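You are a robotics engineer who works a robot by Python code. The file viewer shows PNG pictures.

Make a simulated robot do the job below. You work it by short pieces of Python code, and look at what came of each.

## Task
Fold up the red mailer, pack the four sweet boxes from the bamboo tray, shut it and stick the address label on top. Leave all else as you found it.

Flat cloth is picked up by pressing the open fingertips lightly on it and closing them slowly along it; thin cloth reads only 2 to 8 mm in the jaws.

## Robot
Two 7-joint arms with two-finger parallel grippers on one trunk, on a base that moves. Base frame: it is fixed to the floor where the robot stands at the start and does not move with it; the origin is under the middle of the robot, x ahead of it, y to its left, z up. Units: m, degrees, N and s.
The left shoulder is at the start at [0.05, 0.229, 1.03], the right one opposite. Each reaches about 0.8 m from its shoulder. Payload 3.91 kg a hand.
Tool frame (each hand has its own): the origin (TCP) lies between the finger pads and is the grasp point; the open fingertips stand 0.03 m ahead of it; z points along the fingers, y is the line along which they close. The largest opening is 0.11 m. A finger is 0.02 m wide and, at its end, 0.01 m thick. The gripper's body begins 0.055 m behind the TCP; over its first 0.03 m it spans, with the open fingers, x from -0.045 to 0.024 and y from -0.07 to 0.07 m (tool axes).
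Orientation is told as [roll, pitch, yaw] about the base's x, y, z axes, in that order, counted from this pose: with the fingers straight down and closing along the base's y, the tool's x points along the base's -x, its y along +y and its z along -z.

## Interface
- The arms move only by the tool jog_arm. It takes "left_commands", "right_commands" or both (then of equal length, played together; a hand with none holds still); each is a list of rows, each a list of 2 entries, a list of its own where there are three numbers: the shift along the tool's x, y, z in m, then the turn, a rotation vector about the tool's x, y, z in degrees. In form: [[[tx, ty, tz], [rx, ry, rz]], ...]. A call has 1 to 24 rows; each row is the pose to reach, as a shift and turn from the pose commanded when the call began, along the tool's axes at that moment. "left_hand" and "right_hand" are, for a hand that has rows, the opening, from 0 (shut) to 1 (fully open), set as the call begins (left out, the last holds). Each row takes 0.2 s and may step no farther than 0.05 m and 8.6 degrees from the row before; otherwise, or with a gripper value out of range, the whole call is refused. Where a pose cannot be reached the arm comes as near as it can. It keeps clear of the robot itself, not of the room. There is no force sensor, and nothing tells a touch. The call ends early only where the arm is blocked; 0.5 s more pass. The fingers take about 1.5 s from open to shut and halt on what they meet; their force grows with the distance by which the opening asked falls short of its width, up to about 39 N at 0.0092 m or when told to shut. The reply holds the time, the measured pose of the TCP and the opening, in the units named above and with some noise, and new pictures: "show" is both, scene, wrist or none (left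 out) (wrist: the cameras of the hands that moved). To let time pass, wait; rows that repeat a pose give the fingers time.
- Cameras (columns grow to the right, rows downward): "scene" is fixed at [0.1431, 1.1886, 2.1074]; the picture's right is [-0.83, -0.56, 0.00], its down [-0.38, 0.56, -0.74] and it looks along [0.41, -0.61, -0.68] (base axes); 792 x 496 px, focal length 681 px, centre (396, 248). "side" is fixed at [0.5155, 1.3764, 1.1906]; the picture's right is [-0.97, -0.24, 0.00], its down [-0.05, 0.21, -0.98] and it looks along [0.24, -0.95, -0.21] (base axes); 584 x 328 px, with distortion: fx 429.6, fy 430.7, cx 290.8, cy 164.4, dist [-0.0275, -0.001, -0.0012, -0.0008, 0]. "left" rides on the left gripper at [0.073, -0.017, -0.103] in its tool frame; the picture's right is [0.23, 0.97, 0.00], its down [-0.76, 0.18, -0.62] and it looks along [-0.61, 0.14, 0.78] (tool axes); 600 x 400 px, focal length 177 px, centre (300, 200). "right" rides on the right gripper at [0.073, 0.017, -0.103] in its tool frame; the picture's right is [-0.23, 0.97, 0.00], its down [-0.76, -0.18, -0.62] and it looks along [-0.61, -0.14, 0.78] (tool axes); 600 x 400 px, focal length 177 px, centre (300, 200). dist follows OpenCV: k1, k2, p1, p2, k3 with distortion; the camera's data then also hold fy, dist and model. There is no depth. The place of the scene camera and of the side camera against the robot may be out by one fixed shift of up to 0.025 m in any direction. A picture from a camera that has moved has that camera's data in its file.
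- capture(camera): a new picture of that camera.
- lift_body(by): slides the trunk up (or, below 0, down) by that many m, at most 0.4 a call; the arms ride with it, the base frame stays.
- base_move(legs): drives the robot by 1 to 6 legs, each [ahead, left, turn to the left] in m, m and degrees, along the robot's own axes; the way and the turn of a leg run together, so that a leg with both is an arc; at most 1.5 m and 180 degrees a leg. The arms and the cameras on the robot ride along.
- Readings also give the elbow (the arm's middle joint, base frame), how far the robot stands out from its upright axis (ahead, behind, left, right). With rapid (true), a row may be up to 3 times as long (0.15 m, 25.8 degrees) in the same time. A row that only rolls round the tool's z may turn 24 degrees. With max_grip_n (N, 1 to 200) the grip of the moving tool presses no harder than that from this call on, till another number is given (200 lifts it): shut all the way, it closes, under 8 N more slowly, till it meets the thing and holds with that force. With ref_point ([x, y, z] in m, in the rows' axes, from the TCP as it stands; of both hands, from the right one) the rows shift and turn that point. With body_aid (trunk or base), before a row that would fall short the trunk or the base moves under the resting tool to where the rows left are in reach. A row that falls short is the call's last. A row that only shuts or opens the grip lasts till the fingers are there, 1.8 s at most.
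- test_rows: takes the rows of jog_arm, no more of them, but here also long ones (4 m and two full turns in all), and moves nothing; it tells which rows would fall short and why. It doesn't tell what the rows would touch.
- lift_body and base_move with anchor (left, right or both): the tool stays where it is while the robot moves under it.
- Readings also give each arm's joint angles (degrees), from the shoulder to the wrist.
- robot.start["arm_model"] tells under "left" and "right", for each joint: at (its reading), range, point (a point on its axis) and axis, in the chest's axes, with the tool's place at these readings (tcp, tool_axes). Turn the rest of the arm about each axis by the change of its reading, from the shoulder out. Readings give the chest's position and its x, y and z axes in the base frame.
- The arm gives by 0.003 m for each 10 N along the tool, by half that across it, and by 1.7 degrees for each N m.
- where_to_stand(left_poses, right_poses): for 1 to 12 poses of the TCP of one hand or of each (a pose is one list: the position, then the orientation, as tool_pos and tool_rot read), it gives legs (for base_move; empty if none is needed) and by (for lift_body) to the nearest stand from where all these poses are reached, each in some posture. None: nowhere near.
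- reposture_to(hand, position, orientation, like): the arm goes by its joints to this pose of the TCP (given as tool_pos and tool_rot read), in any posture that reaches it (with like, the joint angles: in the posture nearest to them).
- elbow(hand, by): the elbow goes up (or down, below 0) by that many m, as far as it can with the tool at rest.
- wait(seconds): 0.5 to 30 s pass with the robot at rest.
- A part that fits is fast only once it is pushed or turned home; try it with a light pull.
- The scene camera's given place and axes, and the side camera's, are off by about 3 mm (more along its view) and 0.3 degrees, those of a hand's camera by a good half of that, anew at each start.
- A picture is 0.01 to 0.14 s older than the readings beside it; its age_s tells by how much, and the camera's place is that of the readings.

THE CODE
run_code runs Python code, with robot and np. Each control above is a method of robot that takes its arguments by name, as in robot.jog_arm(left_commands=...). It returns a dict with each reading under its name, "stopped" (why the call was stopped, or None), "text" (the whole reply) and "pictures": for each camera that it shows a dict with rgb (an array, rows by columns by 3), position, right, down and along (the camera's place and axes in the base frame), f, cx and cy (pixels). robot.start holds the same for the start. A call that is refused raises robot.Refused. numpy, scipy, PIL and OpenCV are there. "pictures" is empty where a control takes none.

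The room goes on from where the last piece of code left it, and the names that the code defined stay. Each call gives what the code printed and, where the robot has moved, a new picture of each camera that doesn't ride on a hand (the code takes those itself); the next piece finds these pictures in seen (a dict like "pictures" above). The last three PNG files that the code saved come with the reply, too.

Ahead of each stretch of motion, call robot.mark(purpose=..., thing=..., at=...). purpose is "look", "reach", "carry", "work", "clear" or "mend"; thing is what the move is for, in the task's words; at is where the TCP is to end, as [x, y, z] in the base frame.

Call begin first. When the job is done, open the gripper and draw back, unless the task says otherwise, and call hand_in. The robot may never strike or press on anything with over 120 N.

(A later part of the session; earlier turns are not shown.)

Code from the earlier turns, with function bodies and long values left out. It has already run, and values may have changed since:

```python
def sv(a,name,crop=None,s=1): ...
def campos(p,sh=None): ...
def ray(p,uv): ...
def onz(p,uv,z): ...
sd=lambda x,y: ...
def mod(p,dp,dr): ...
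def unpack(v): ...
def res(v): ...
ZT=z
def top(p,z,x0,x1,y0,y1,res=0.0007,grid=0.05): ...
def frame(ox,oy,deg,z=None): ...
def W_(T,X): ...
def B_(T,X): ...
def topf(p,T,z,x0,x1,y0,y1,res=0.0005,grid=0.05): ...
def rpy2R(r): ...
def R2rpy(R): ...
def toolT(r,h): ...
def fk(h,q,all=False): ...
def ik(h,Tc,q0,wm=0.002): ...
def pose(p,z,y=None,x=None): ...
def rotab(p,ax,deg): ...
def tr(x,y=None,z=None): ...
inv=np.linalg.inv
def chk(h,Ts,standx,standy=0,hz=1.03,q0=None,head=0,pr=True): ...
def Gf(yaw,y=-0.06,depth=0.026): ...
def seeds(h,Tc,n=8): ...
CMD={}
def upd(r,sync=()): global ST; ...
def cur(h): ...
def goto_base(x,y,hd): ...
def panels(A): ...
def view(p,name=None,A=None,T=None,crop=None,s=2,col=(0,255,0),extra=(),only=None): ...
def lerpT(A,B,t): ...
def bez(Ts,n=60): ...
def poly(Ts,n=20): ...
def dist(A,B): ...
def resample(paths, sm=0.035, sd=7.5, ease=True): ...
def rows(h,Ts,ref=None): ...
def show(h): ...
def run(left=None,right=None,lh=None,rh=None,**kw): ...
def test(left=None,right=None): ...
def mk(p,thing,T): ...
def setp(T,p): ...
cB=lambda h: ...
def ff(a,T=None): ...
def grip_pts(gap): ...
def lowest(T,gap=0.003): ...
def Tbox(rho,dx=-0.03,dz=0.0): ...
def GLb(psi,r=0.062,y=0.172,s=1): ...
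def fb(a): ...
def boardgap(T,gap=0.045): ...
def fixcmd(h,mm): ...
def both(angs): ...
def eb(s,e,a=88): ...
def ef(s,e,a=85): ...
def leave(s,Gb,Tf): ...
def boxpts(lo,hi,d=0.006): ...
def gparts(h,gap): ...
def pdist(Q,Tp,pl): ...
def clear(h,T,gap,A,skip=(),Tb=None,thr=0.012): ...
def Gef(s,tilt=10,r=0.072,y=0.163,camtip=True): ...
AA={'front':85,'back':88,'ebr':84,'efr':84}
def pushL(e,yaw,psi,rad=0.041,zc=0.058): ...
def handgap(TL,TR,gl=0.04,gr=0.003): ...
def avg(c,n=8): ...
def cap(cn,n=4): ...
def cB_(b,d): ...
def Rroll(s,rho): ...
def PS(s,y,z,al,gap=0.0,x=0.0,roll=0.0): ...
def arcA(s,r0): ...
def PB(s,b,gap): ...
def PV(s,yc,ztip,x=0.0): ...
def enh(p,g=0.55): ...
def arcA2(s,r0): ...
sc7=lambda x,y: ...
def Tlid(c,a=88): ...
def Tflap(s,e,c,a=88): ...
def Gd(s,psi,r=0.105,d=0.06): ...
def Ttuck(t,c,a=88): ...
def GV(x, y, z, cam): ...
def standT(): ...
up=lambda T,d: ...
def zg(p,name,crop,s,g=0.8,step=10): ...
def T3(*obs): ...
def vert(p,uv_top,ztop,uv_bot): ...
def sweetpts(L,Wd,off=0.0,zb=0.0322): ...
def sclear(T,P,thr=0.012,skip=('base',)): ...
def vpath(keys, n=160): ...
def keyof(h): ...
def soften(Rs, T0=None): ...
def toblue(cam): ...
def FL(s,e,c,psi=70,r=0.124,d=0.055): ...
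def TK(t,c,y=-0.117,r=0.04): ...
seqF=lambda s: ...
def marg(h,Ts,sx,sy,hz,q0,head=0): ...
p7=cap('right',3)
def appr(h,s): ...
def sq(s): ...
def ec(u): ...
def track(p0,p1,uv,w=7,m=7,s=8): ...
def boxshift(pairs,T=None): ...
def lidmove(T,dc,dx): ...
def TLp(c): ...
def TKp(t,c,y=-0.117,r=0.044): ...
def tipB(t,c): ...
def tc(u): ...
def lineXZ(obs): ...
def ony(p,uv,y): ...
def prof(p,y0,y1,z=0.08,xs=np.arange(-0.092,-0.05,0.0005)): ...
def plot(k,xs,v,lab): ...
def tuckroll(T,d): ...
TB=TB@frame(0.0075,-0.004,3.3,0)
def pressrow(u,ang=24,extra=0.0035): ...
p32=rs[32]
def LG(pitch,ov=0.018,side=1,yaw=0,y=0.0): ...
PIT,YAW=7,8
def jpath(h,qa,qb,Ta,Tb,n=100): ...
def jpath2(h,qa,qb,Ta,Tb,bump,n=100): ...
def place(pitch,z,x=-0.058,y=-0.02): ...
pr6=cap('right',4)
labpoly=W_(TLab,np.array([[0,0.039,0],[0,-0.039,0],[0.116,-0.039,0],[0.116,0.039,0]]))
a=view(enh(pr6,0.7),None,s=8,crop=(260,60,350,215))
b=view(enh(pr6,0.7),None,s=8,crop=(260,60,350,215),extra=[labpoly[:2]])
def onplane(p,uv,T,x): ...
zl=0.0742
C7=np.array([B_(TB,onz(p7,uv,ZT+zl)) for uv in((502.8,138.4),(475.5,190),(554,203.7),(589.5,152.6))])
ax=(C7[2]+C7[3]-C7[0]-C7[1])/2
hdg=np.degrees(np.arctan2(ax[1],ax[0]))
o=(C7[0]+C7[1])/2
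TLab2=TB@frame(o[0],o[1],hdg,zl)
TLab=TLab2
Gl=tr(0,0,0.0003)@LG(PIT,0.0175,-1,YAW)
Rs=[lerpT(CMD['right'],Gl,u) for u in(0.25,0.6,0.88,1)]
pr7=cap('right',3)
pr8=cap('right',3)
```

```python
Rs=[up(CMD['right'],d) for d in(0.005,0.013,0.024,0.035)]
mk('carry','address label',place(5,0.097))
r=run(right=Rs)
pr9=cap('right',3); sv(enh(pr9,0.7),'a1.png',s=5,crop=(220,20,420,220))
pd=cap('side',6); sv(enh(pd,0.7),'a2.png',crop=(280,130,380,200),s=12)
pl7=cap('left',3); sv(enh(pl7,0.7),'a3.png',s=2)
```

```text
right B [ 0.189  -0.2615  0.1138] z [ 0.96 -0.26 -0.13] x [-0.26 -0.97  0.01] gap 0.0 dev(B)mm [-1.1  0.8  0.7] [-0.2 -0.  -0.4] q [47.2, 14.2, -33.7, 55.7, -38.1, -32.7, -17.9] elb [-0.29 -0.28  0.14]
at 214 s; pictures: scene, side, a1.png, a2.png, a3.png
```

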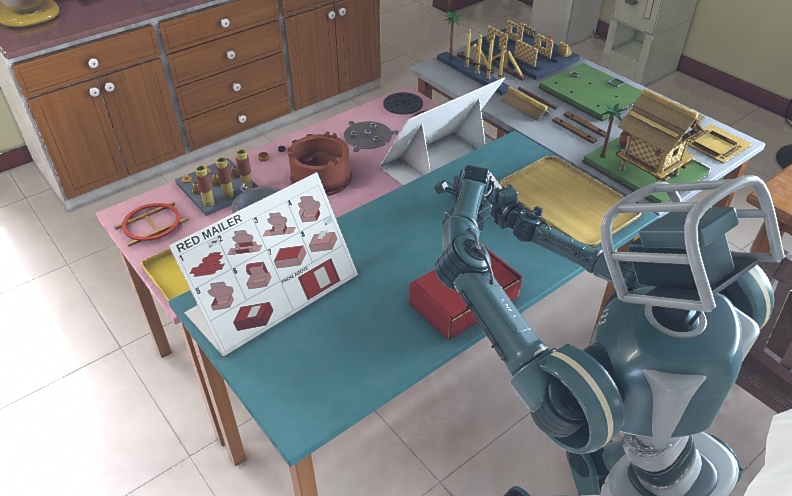

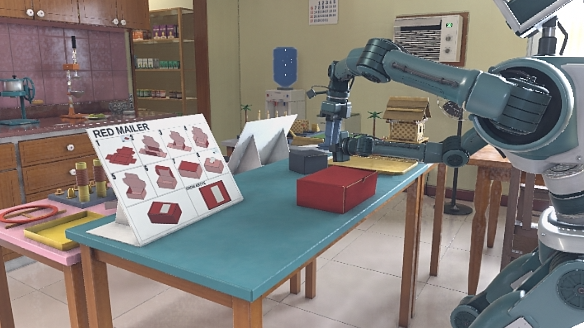

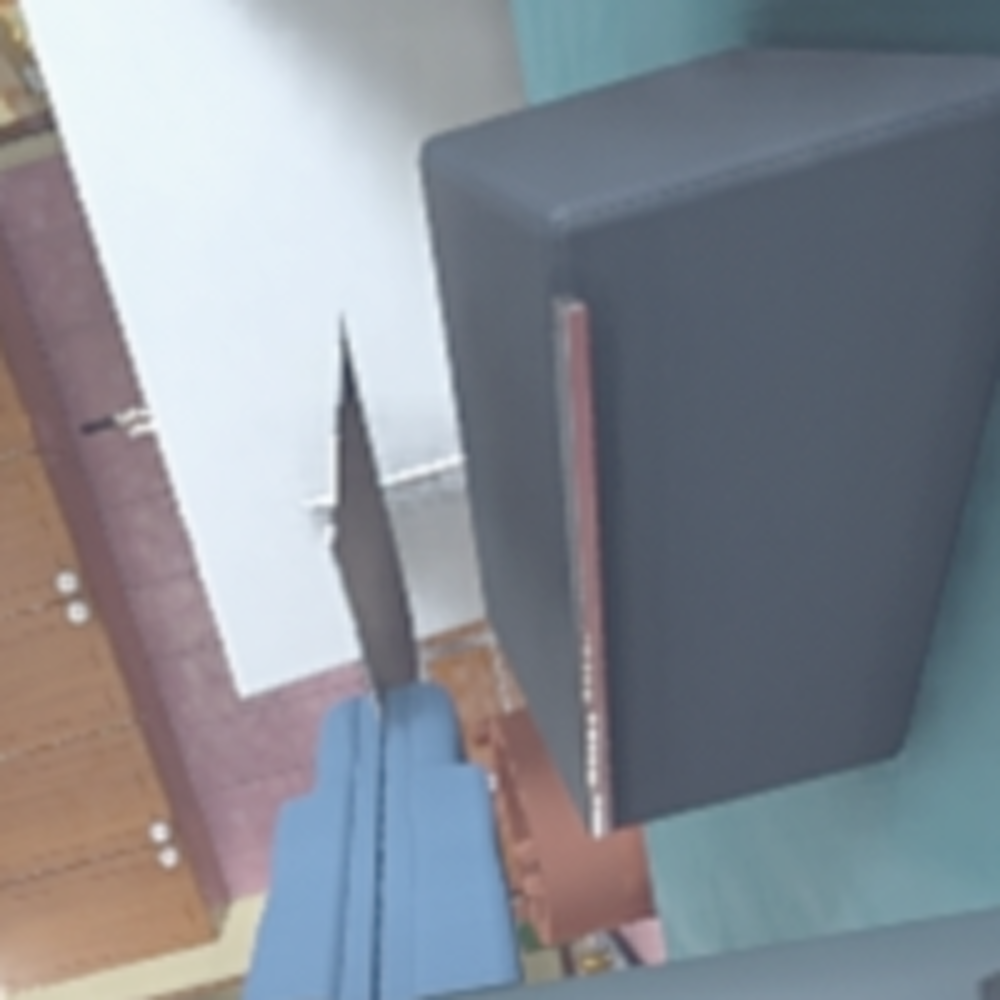

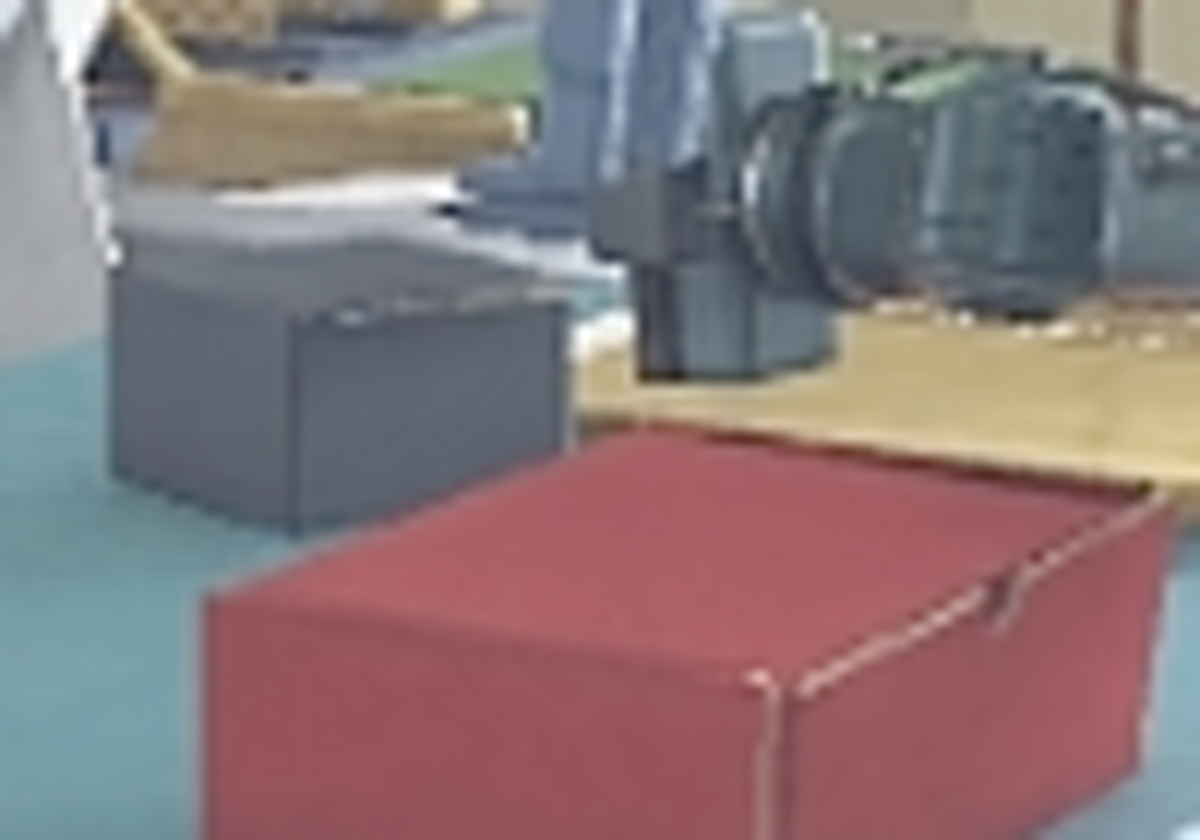

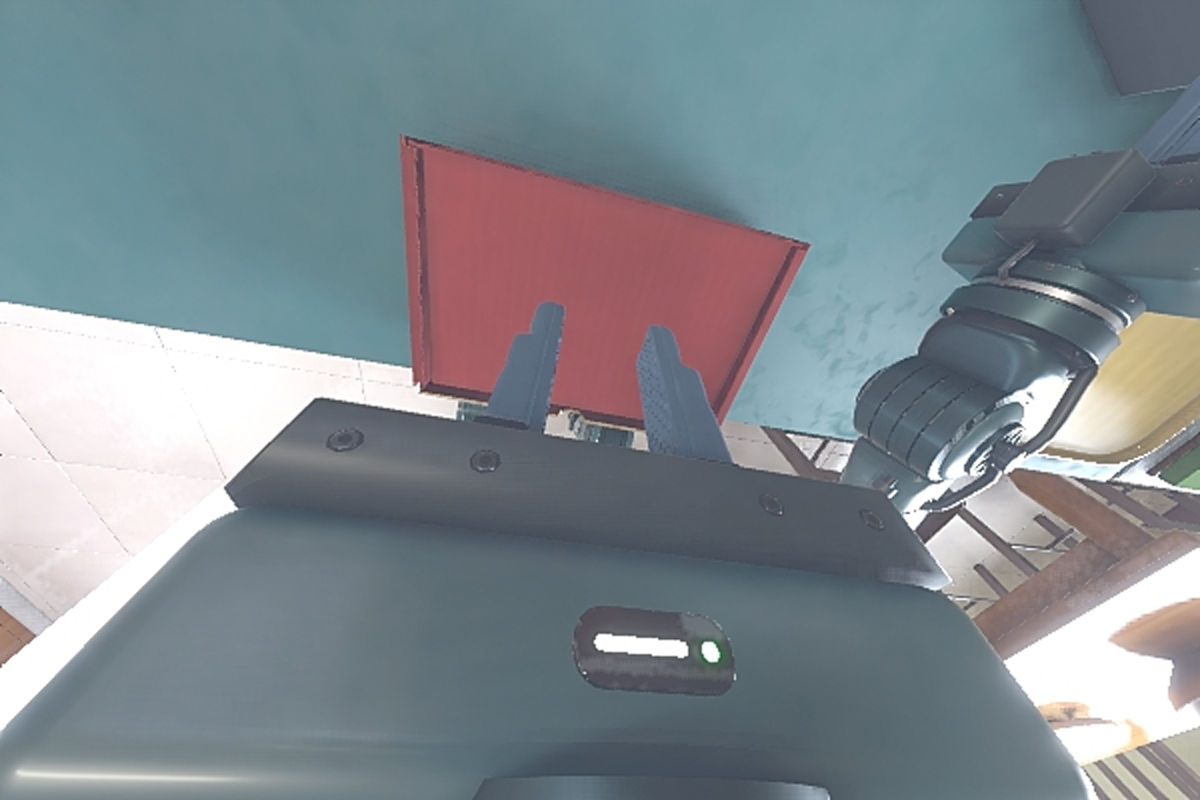

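```python
Tc=cur('right')
def ontooly(p,uv,T,y=0.0):
    d=T[:3,:3].T@ray(p,np.array(uv,float)); o=B_(T,campos(p)); return o+d*(y-o[1])/d[1]
a_=np.radians(YAW)
LT=pose([0,0,0.0135],[0,-1,0],x=[np.sin(a_),0,np.cos(a_)])   # label frame in the tool frame: x along the label, z up
print(np.round(inv(TB)@Tc@LT,3))
lab=np.array([[0,0.0385,0],[0,-0.0385,0],[0.115,-0.0385,0],[0.115,0.0385,0]])
view(enh(pr9,0.7),'a1.png',s=7,crop=(250,70,350,185),extra=[W_(Tc@LT,lab)])
def place(pitch,zfar,xfar=0.058,y=-0.02): return TB@tr(xfar,y,zfar)@rotab([0,0,0],[0,1,0],pitch)@tr(-0.115,0,0)@inv(LT)
Pf=place(9.5,0.0805); Ph=place(9,0.10)
c1=setp(lerpT(CMD['right'],Ph,0.15),W_(TB,[0.13,-0.255,0.16])); c2=setp(lerpT(CMD['right'],Ph,0.6),W_(TB,[-0.04,-0.17,0.175])); c3=up(Ph,0.04)
P=bez([CMD['right'],c1,c2,c3,Ph],80)
Rs,=resample([P],0.04,8)
labp=boxpts([0,-0.0385,0],[0.115,0.0385,0.0005],0.008)
from scipy.spatial import cKDTree
Lpts=W_(CMD['left'],np.vstack(list(gparts('left',0.033).values())))
for T in Rs+[Pf]:
    Q=W_(T@LT,labp); print(np.round((inv(TB)@T)[:3,3],3),'labz %.3f'%(Q[:,2].min()-ZT),'toL %.3f'%cKDTree(Lpts).query(Q)[0].min(),clear('right',T,0.0,AA,thr=0.015)[:6],round(handgap(CMD['left'],T,0.033,0.0),3))
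LPf=TB@pose([0.051,-0.02,0.1115],[0.1,0,-0.995],x=[1,0,0])
t=test(right=Rs+[Pf],left=[CMD['left']]*len(Rs)+[LPf])
```

```text
[[ 0.912  0.392  0.123  0.202]
 [-0.392  0.92  -0.026 -0.265]
 [-0.123 -0.024  0.992  0.112]
 [ 0.     0.     0.     1.   ]]
[ 0.174 -0.259  0.123] labz 0.107 toL 0.263 [] 0.134
[ 0.14  -0.247  0.138] labz 0.121 toL 0.229 [] 0.124
[ 0.106 -0.23   0.147] labz 0.130 toL 0.194 [] 0.118
[ 0.074 -0.209  0.154] labz 0.136 toL 0.160 [] 0.101
[ 0.044 -0.185  0.158] labz 0.140 toL 0.127 [] 0.079
[ 0.015 -0.158  0.16 ] labz 0.142 toL 0.097 [] 0.06
[-0.011 -0.129  0.16 ] labz 0.141 toL 0.068 [] 0.048
[-0.033 -0.098  0.157] labz 0.138 toL 0.043 [] 0.062
[-0.052 -0.065  0.15 ] labz 0.131 toL 0.033 [] 0.049
[-0.066 -0.032  0.136] labz 0.116 toL 0.050 [] 0.061
[-0.069 -0.022  0.12 ] labz 0.100 toL 0.066 [] 0.072
[-0.069 -0.022  0.102] labz 0.081 toL 0.085 ['f+-front 8', 'f+-lid 10', 'f+-tuck 11'] 0.086
every row is in reach
at 214 s; pictures: scene, side, a1.png
```

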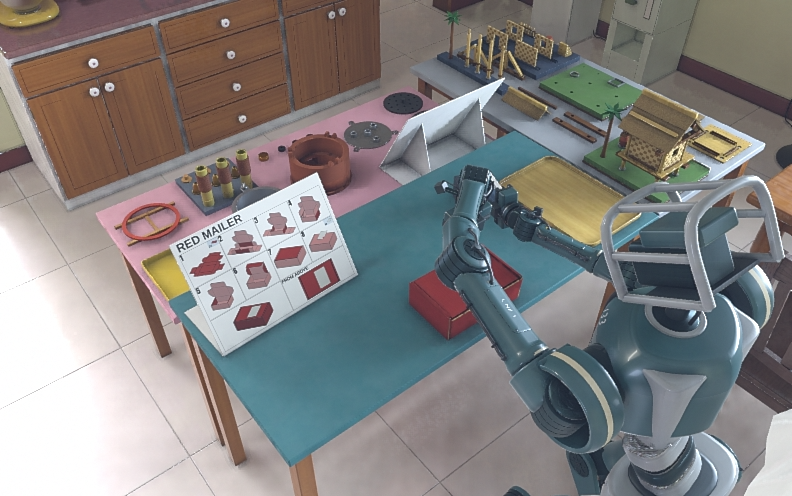

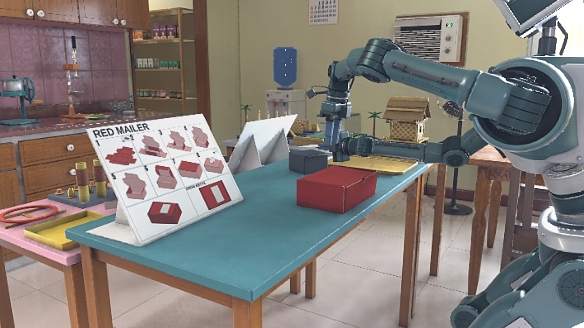

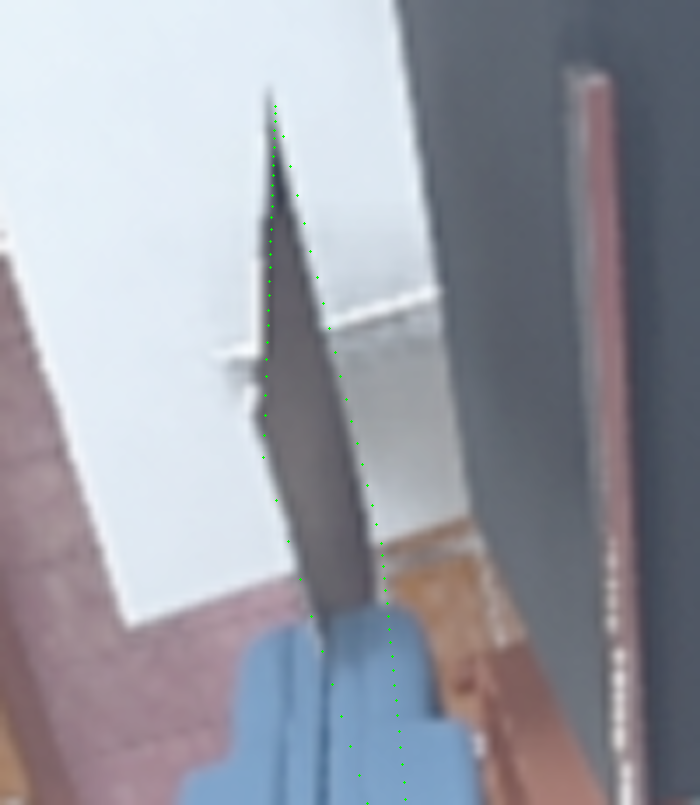

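```python
Ph=place(9.5,0.09)
P=bez([CMD['right'],c1,c2,up(Ph,0.05),Ph],80); Rs,=resample([P],0.04,8)
mk('carry','address label',Pf)
r=run(right=Rs)
pl8=cap('left',3); pr10=cap('right',3)
view(enh(pl8,0.7),'a1.png',s=3,crop=(170,30,470,260),A=AA,only=('lid',),extra=[W_(cur('right')@LT,lab)])
view(enh(pr10,0.7),'a2.png',s=3,crop=(200,0,550,260),A=AA,only=('lid',),extra=[W_(cur('right')@LT,lab)])
sv(topf(enh(pl8,0.7),TB,0.079,-0.1,0.1,-0.14,0.14,res=0.00025,grid=0.02),'a3.png')
```

```text
right B [-0.0662 -0.0206  0.1108] z [ 0.98  0.14 -0.16] x [ 0.14 -0.99 -0.02] gap 0.0 dev(B)mm [ 2.4  1.2 -0.3] [ 0.   0.2 -0.4] q [19.5, 16.5, -53.4, 114.3, -36.9, -58.7, -30.7] elb [-0.41 -0.29  0.05]
at 217 s; pictures: scene, side, a1.png, a2.png, a3.png
```

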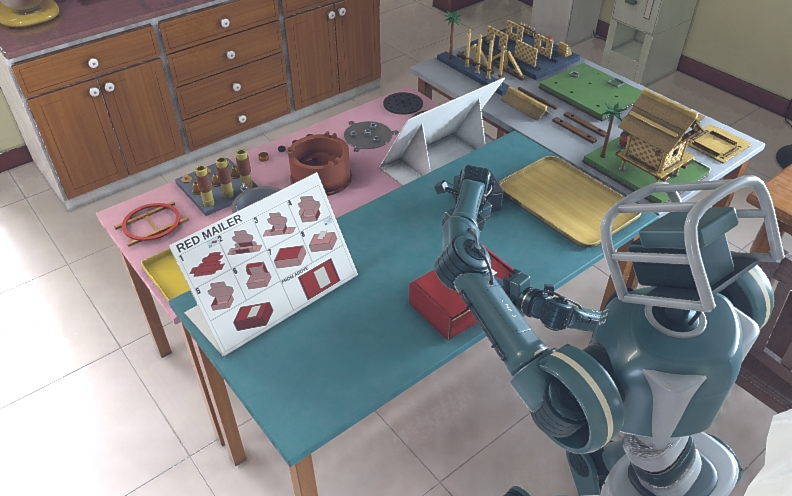

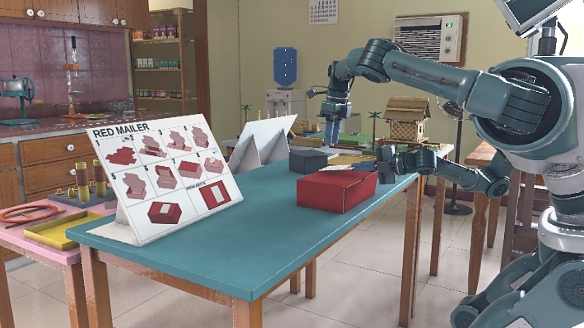

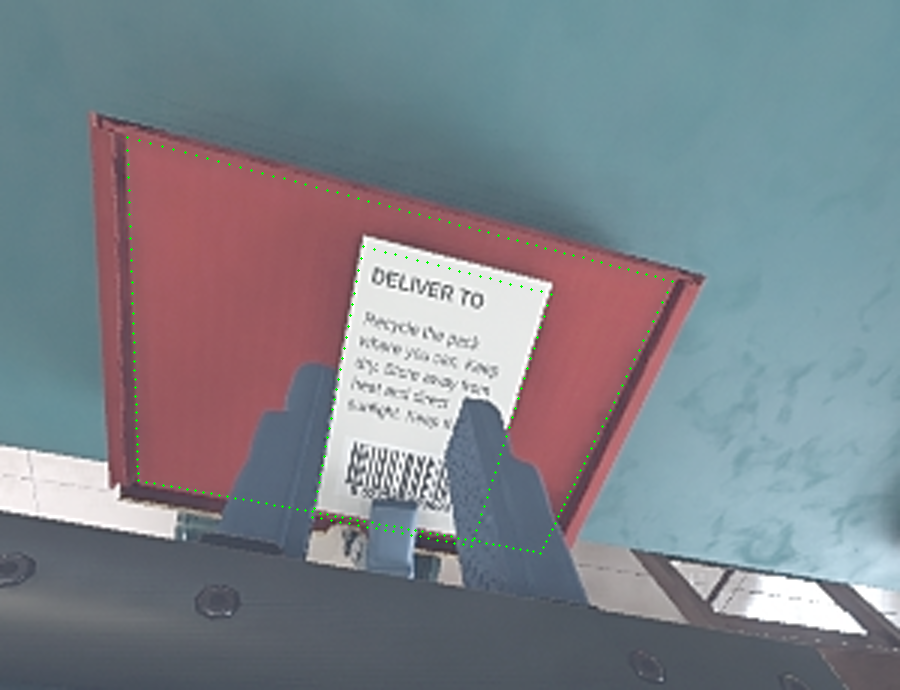

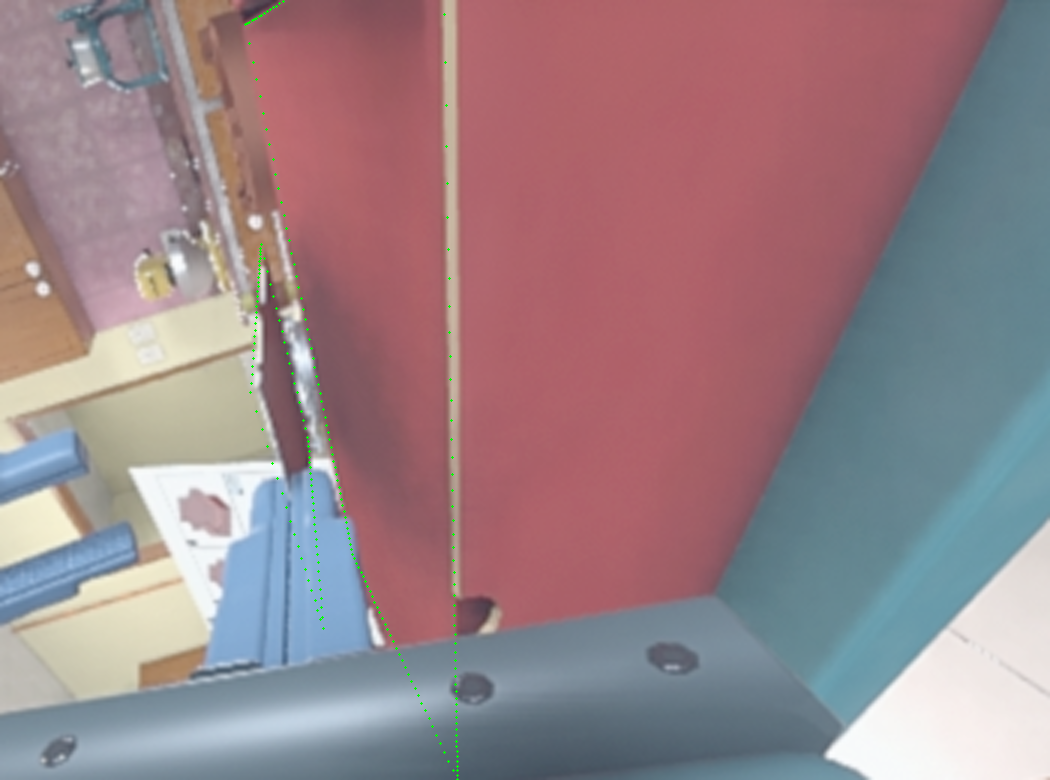

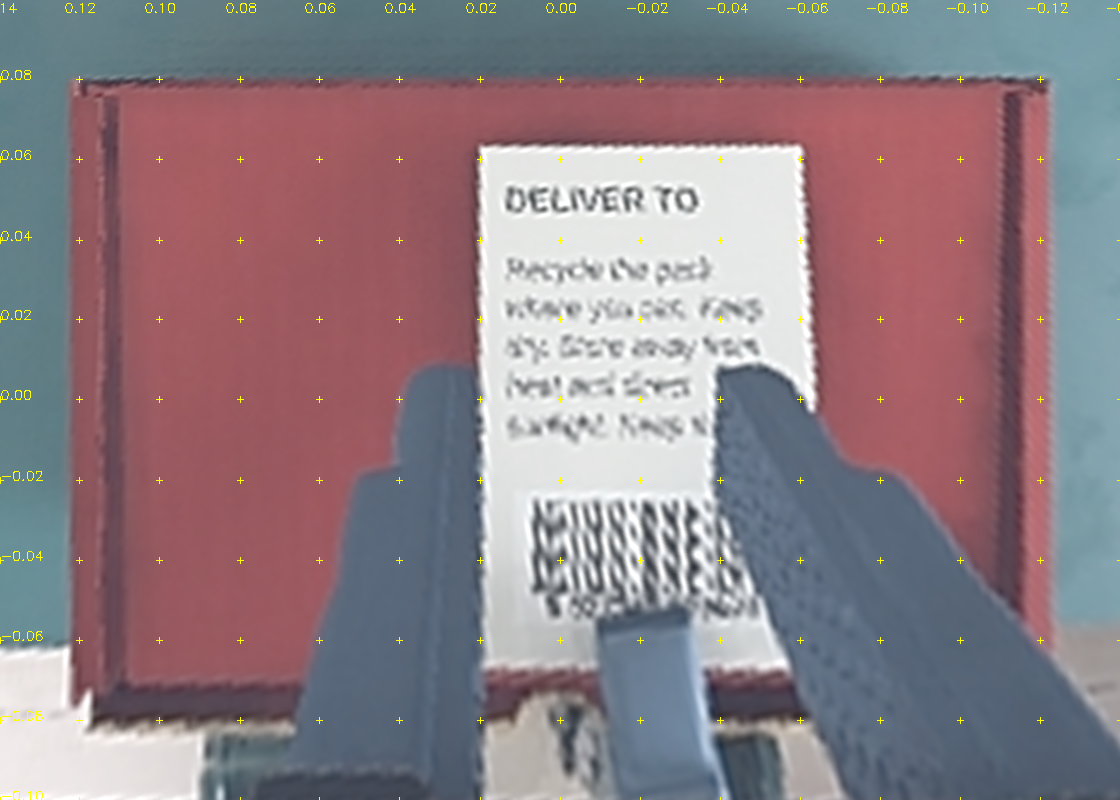

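```python
Pf=place(9.5,0.0802,0.055,-0.0205)
LPf=TB@pose([0.0525,-0.021,0.1125],[0.1,0,-0.995],x=[1,0,0])
Ls,=resample([bez([CMD['left'],up(LPf,0.06),up(LPf,0.006)],40)],0.03,8); Ls+=[up(LPf,0.002),LPf]
Rs=[lerpT(CMD['right'],Pf,min(1,(i+1)/3)) for i in range(len(Ls))]
t=test(left=Ls,right=Rs); assert 'every row' in t['text']
mk('work','address label',LPf)
r=run(left=Ls,right=Rs)
pl8=cap('left',3); pr10=cap('right',3)
sv(enh(pl8,0.7),'a1.png',s=2); sv(enh(pr10,0.7),'a2.png',s=6,crop=(240,50,400,230))
```

```text
every row is in reach
left B [ 0.0518 -0.0194  0.1156] z [ 0.11 -0.   -0.99] x [ 0.99 -0.    0.11] gap 0.0335 dev(B)mm [-0.7  1.6  3.1] [-0.1  0.5  0.1] q [94.5, -9.7, -114.8, 33.1, -70.0, 75.6, 42.5] elb [-0.2   0.17  0.35]
right B [-0.0711 -0.021   0.1004] z [ 0.98  0.14 -0.16] x [ 0.14 -0.99 -0.02] gap 0.0 dev(B)mm [ 0.5  1.3 -0.9] [ 0.   0.2 -0.4] q [18.2, 17.0, -53.7, 114.1, -38.4, -57.8, -29.4] elb [-0.41 -0.29  0.05]
at 218 s; pictures: scene, side, a1.png, a2.png
```

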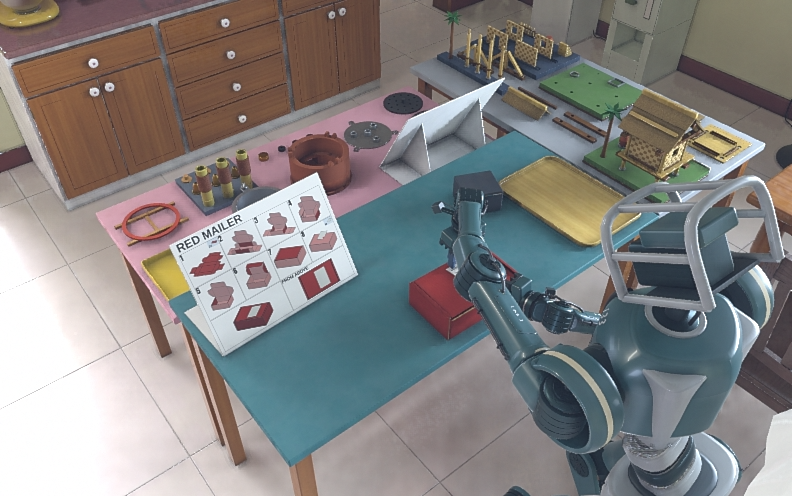

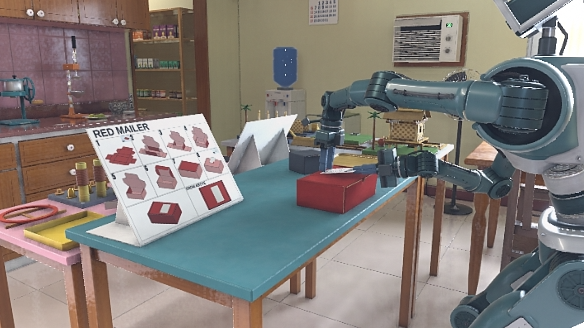

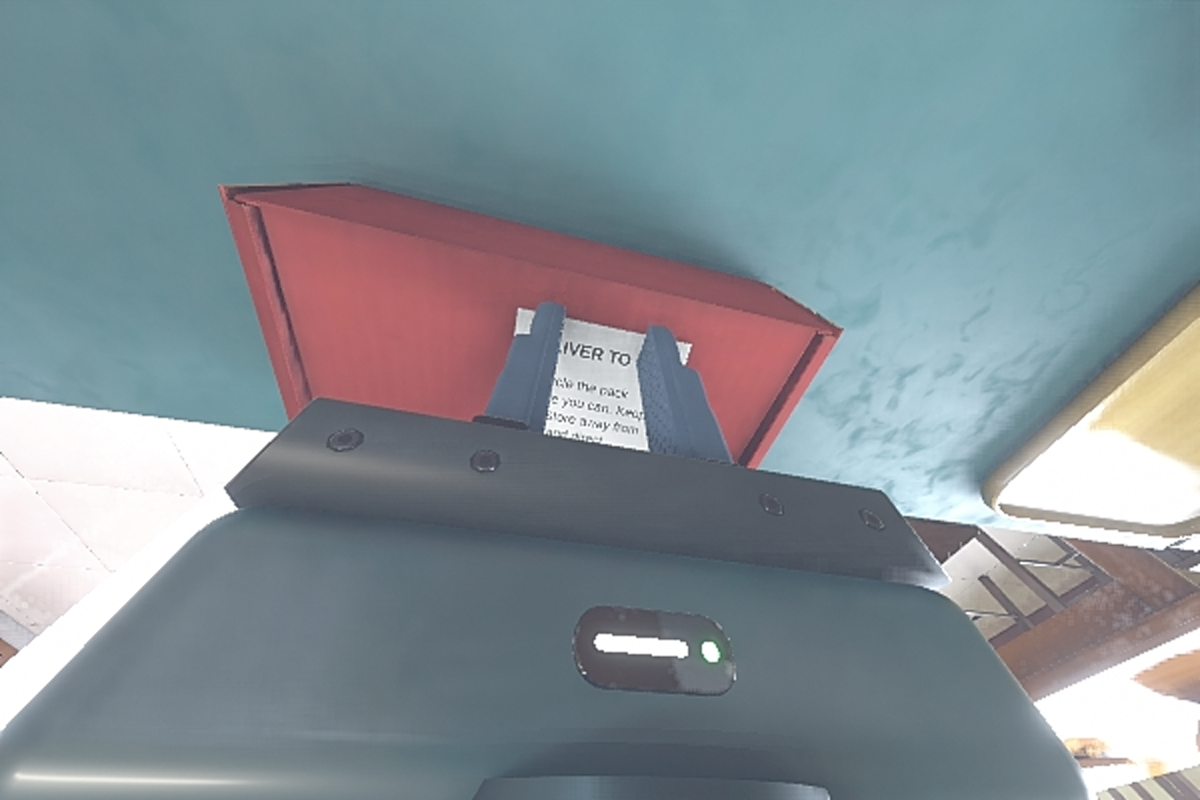

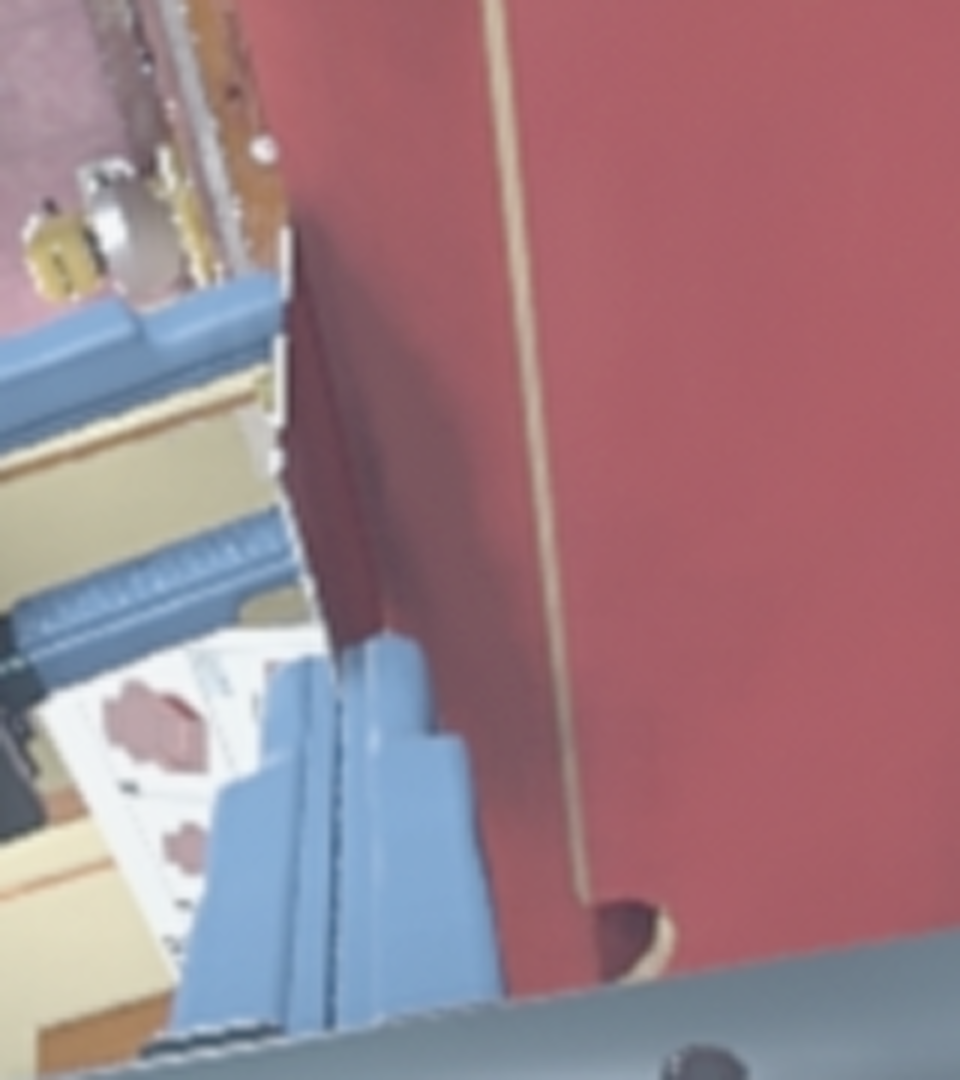

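```python
Lq=CMD['left']; Rq=CMD['right']
run(left=[up(Lq,-0.002),up(Lq,-0.003)])
Rs=[Rq,Rq,Rq,Rq@tr(0,0,-0.005),Rq@tr(0,0,-0.014),Rq@tr(0,0,-0.026),Rq@tr(0,0,-0.038),Rq@tr(0,0,-0.044)]
Ls=[up(Lq,-d) for d in(0.003,0.0035,0.004,0.0042,0.0045,0.0052,0.0055,0.0055)]
t=test(left=Ls,right=Rs); assert 'every row' in t['text']
r=run(left=Ls,right=Rs,rh=0.07)
pl8=cap('left',3); pr10=cap('right',3)
sv(enh(pl8,0.7),'a1.png',s=2); sv(enh(pr10,0.7),'a2.png',s=6,crop=(240,50,400,230))
```

```text
left B [ 0.052  -0.0185  0.1124] z [ 0.11 -0.   -0.99] x [ 0.99 -0.    0.11] gap 0.0335 dev(B)mm [-0.5  2.5  2.9] [-0.2  0.5  0. ] q [94.4, -9.5, -114.8, 33.5, -70.1, 75.3, 42.7] elb [-0.2   0.17  0.35]
every row is in reach
left B [ 0.0509 -0.0195  0.1097] z [ 0.11 -0.   -0.99] x [ 0.99 -0.    0.11] gap 0.0335 dev(B)mm [-1.6  1.5  2.7] [-0.1  0.4  0.1] q [94.0, -9.7, -114.9, 33.3, -70.2, 75.2, 42.6] elb [-0.2   0.16  0.34]
right B [-0.1169 -0.0282  0.1089] z [ 0.98  0.14 -0.16] x [ 0.14 -0.99 -0.02] gap 0.0082 dev(B)mm [-2.4  0.3  0.4] [ 0.1  0.1 -0.4] q [12.8, 19.5, -55.2, 122.5, -41.7, -61.4, -30.5] elb [-0.44 -0.3   0.04]
at 221 s; pictures: scene, side, a1.png, a2.png
```

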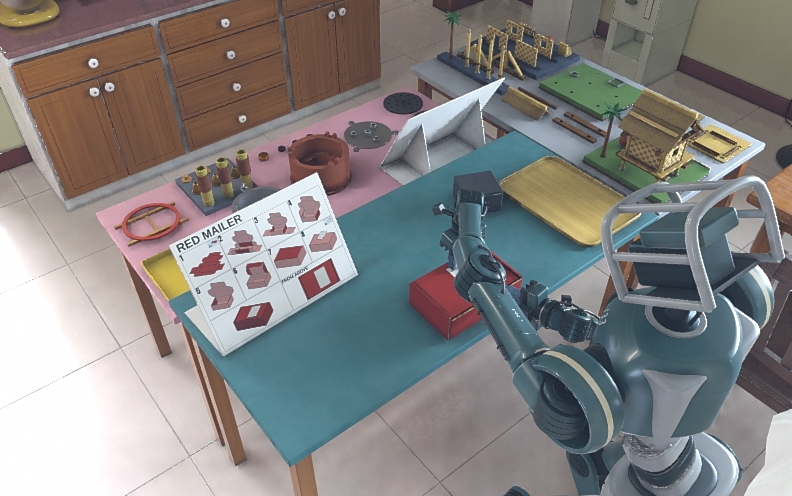

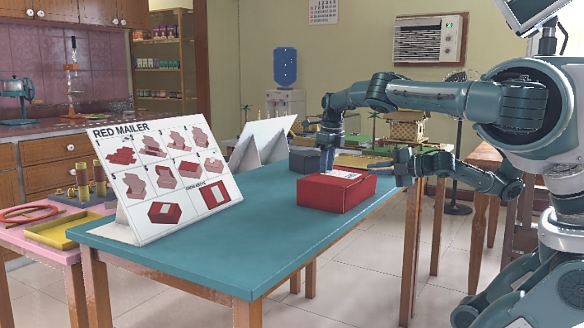

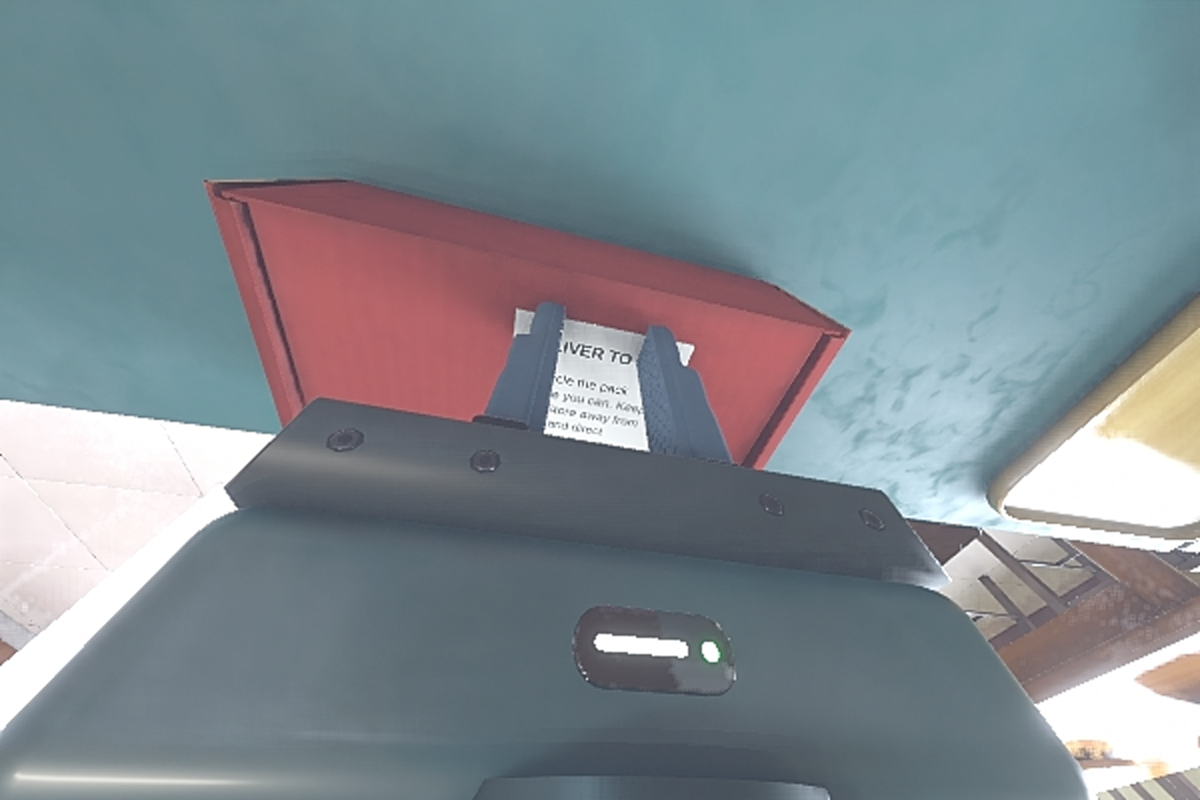

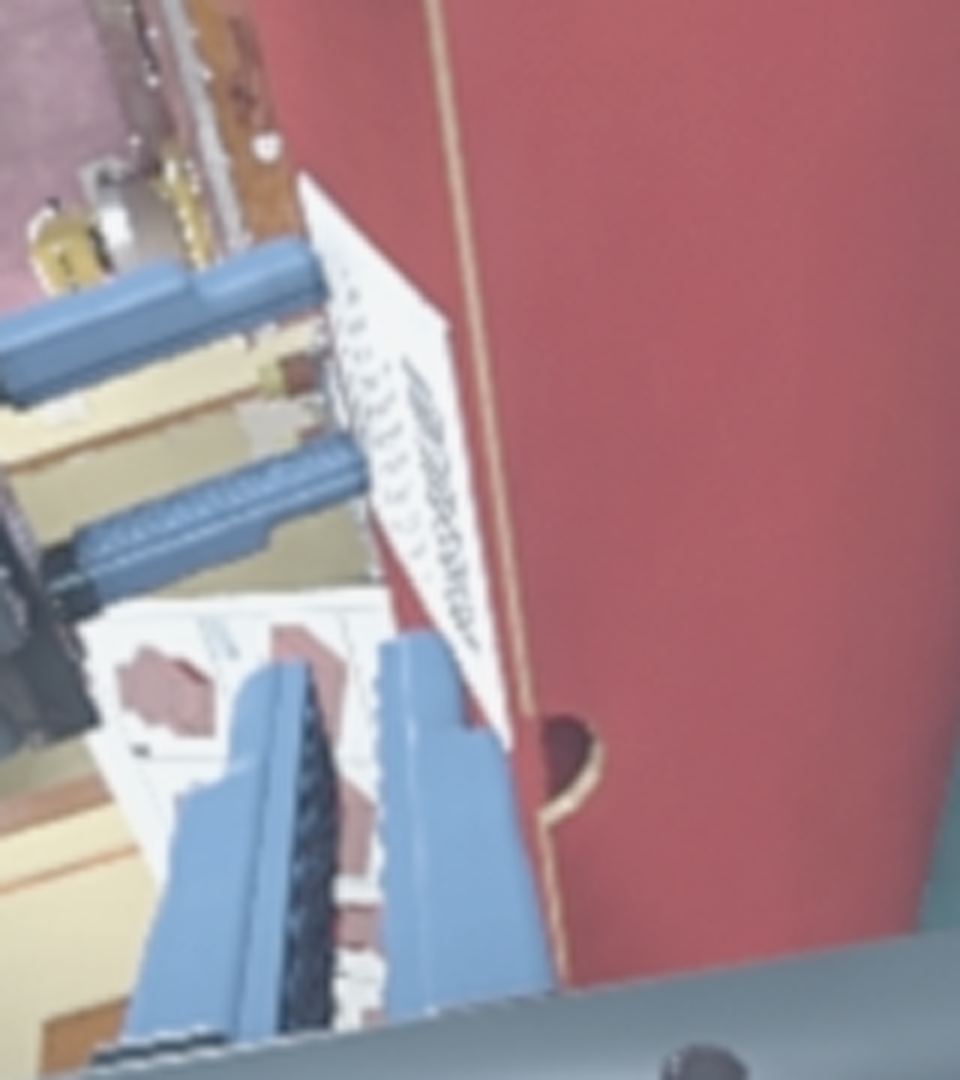

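```python
LPz=lambda x,z: TB@pose([x,-0.021,z],[0.1,0,-0.995],x=[1,0,0])
Ls=[LPz(0.0525,0.1045),LPz(0.0525,0.104),LPz(0.0525,0.104),LPz(0.052,0.113),LPz(0.036,0.120),LPz(0.012,0.119),LPz(0.003,0.112),LPz(0.003,0.106),LPz(0.003,0.1035),LPz(0.003,0.1035),LPz(0.003,0.1035)]
Ls2=[LPz(0.003,0.113),LPz(-0.010,0.119),LPz(-0.030,0.118),LPz(-0.037,0.111),LPz(-0.037,0.105),LPz(-0.037,0.1028),LPz(-0.037,0.1028),LPz(-0.037,0.1028)]
Rq=CMD['right']; Rend=TB@tr(-0.04,-0.22,0.05)@inv(TB)@Rq
rp=bez([Rq,TB@tr(-0.008,-0.04,0.03)@inv(TB)@Rq,Rend],100); Rs=[rp[int(100*(0.5-0.5*np.cos(np.pi*(i+1)/len(Ls))))] for i in range(len(Ls))]
t=test(left=Ls+Ls2,right=Rs+[Rend]*len(Ls2)); assert 'every row' in t['text']
assert not [c for T in Rs for c in clear('right',T,0.04,AA,thr=0.005)]
mk('work','address label',Ls2[-1])
r=run(left=Ls,right=Rs,rh=0.4)
assert (cur('left')[2,3]-CMD['left'][2,3])<0.012
r=run(left=Ls2)
pl8=cap('left',3); pd=cap('side',6)
sv(enh(pl8,0.7),'a1.png',s=2); sv(enh(pd,0.7),'a2.png',crop=(288,138,388,220),s=12)
```

```text
every row is in reach
left B [ 0.0024 -0.0181  0.1081] z [ 0.11 -0.   -0.99] x [ 0.99 -0.    0.11] gap 0.0335 dev(B)mm [-0.6  2.9  4.6] [-0.2  0.5  0.1] q [99.7, -1.2, -116.1, 58.5, -72.6, 70.0, 57.6] elb [-0.2   0.21  0.38]
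right B [-0.1549 -0.2473  0.1588] z [ 0.98  0.14 -0.17] x [ 0.14 -0.99 -0.02] gap 0.044 dev(B)mm [-0.3  1.2  0.3] [-0.1  0.1 -0.2] q [-12.0, 72.1, -21.4, 142.4, -29.2, -45.4, -1.1] elb [-0.53 -0.5   0.23]
left B [-0.0376 -0.0196  0.1069] z [ 0.11 -0.   -0.99] x [ 0.99 -0.    0.11] gap 0.0335 dev(B)mm [-0.6  1.4  4.1] [-0.2  0.5  0.1] q [102.7, 2.3, -116.8, 71.9, -74.6, 67.4, 66.9] elb [-0.2   0.23  0.39]
at 226 s; pictures: scene, side, a1.png, a2.png
```

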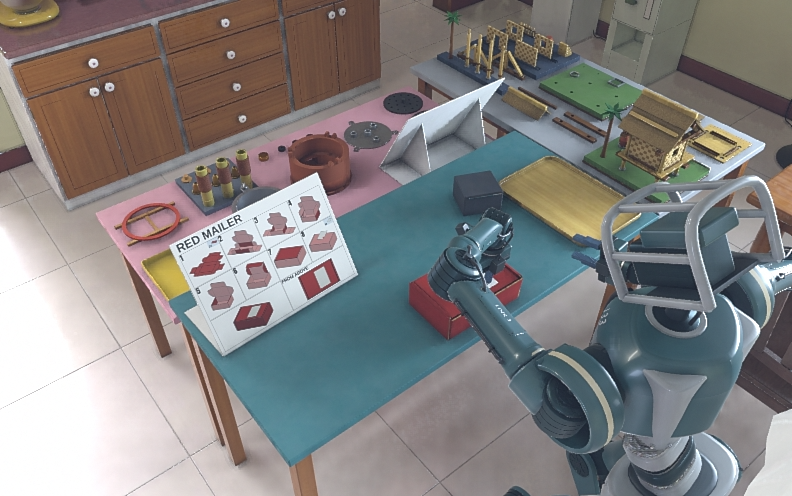

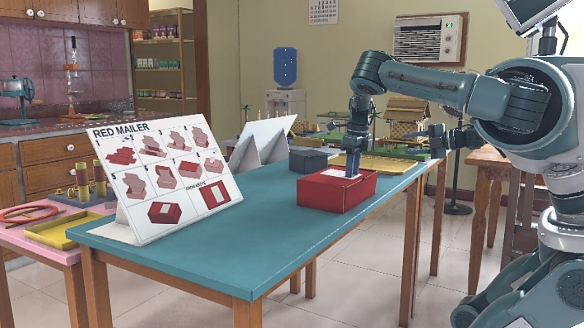

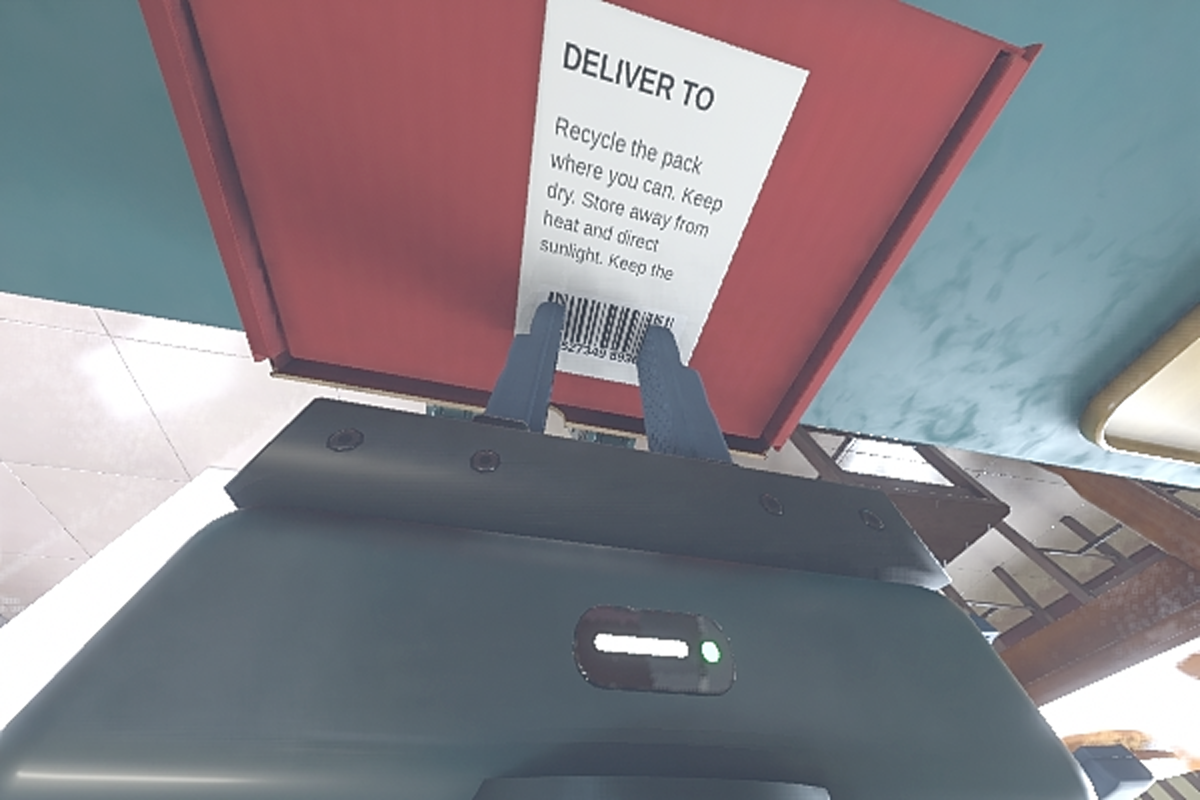

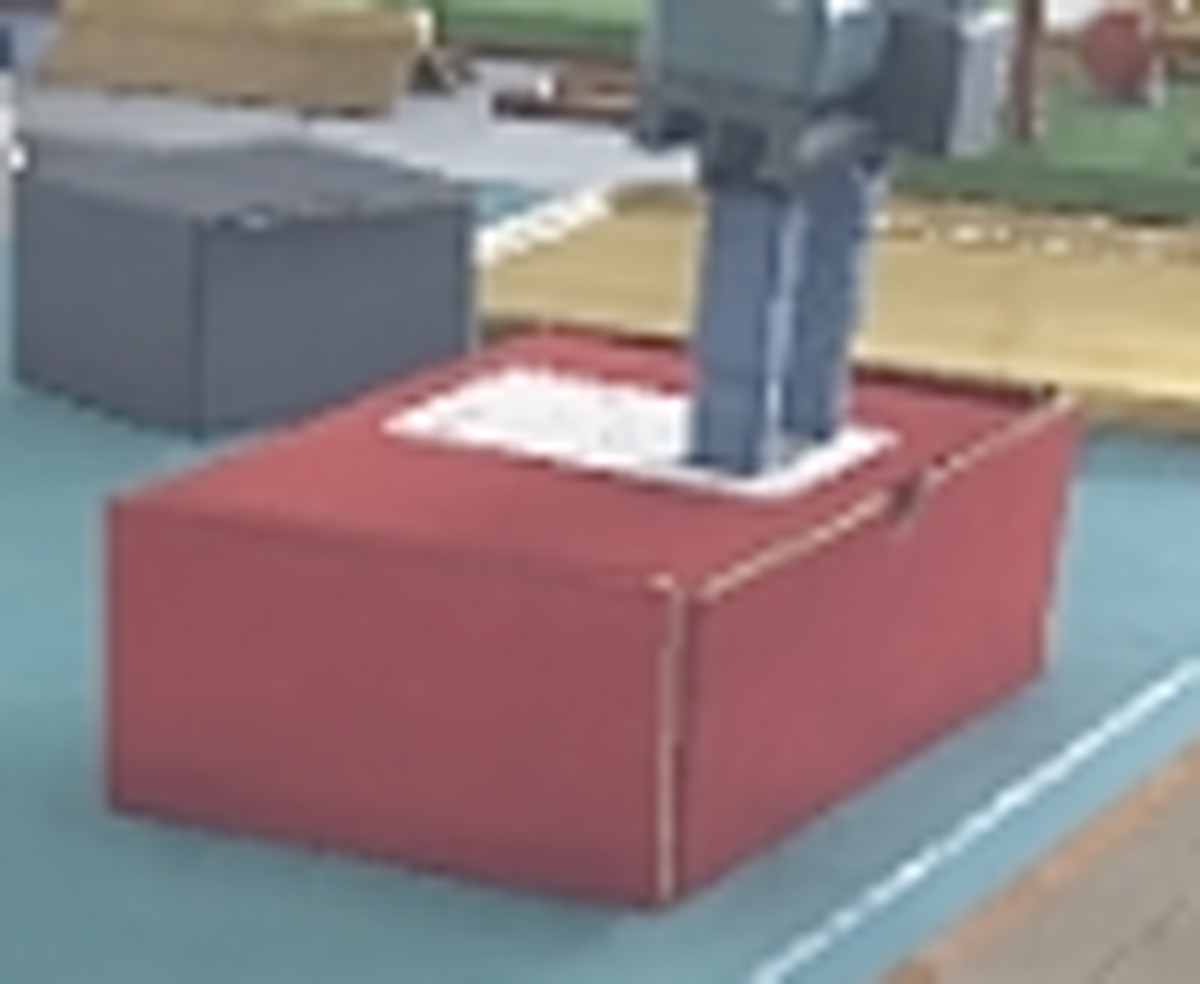

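```python
Lq=CMD['left']
Ls=[TB@tr(0,d,0.0005)@inv(TB)@Lq for d in(0.002,0.005,0.007)]
mk('work','address label',Ls[-1])
r=run(left=Ls)
pl9=cap('left',3)
a=topf(enh(pl8,0.7),TB,0.078,-0.02,0.09,-0.14,0.08,res=0.0002,grid=0.01); b=topf(enh(pl9,0.7),TB,0.078,-0.02,0.09,-0.14,0.08,res=0.0002,grid=0.01); sv(np.vstack([a,b]),'a1.png')
```

```text
left B [-0.0375 -0.0128  0.1085] z [ 0.1  -0.01 -1.  ] x [ 1.  -0.   0.1] gap 0.0331 dev(B)mm [-0.5  1.2  5.2] [-0.3 -0.   0.1] q [102.8, 3.4, -116.7, 72.6, -74.3, 67.5, 66.3] elb [-0.19  0.23  0.39]
at 227 s; pictures: scene, side, a1.png
```

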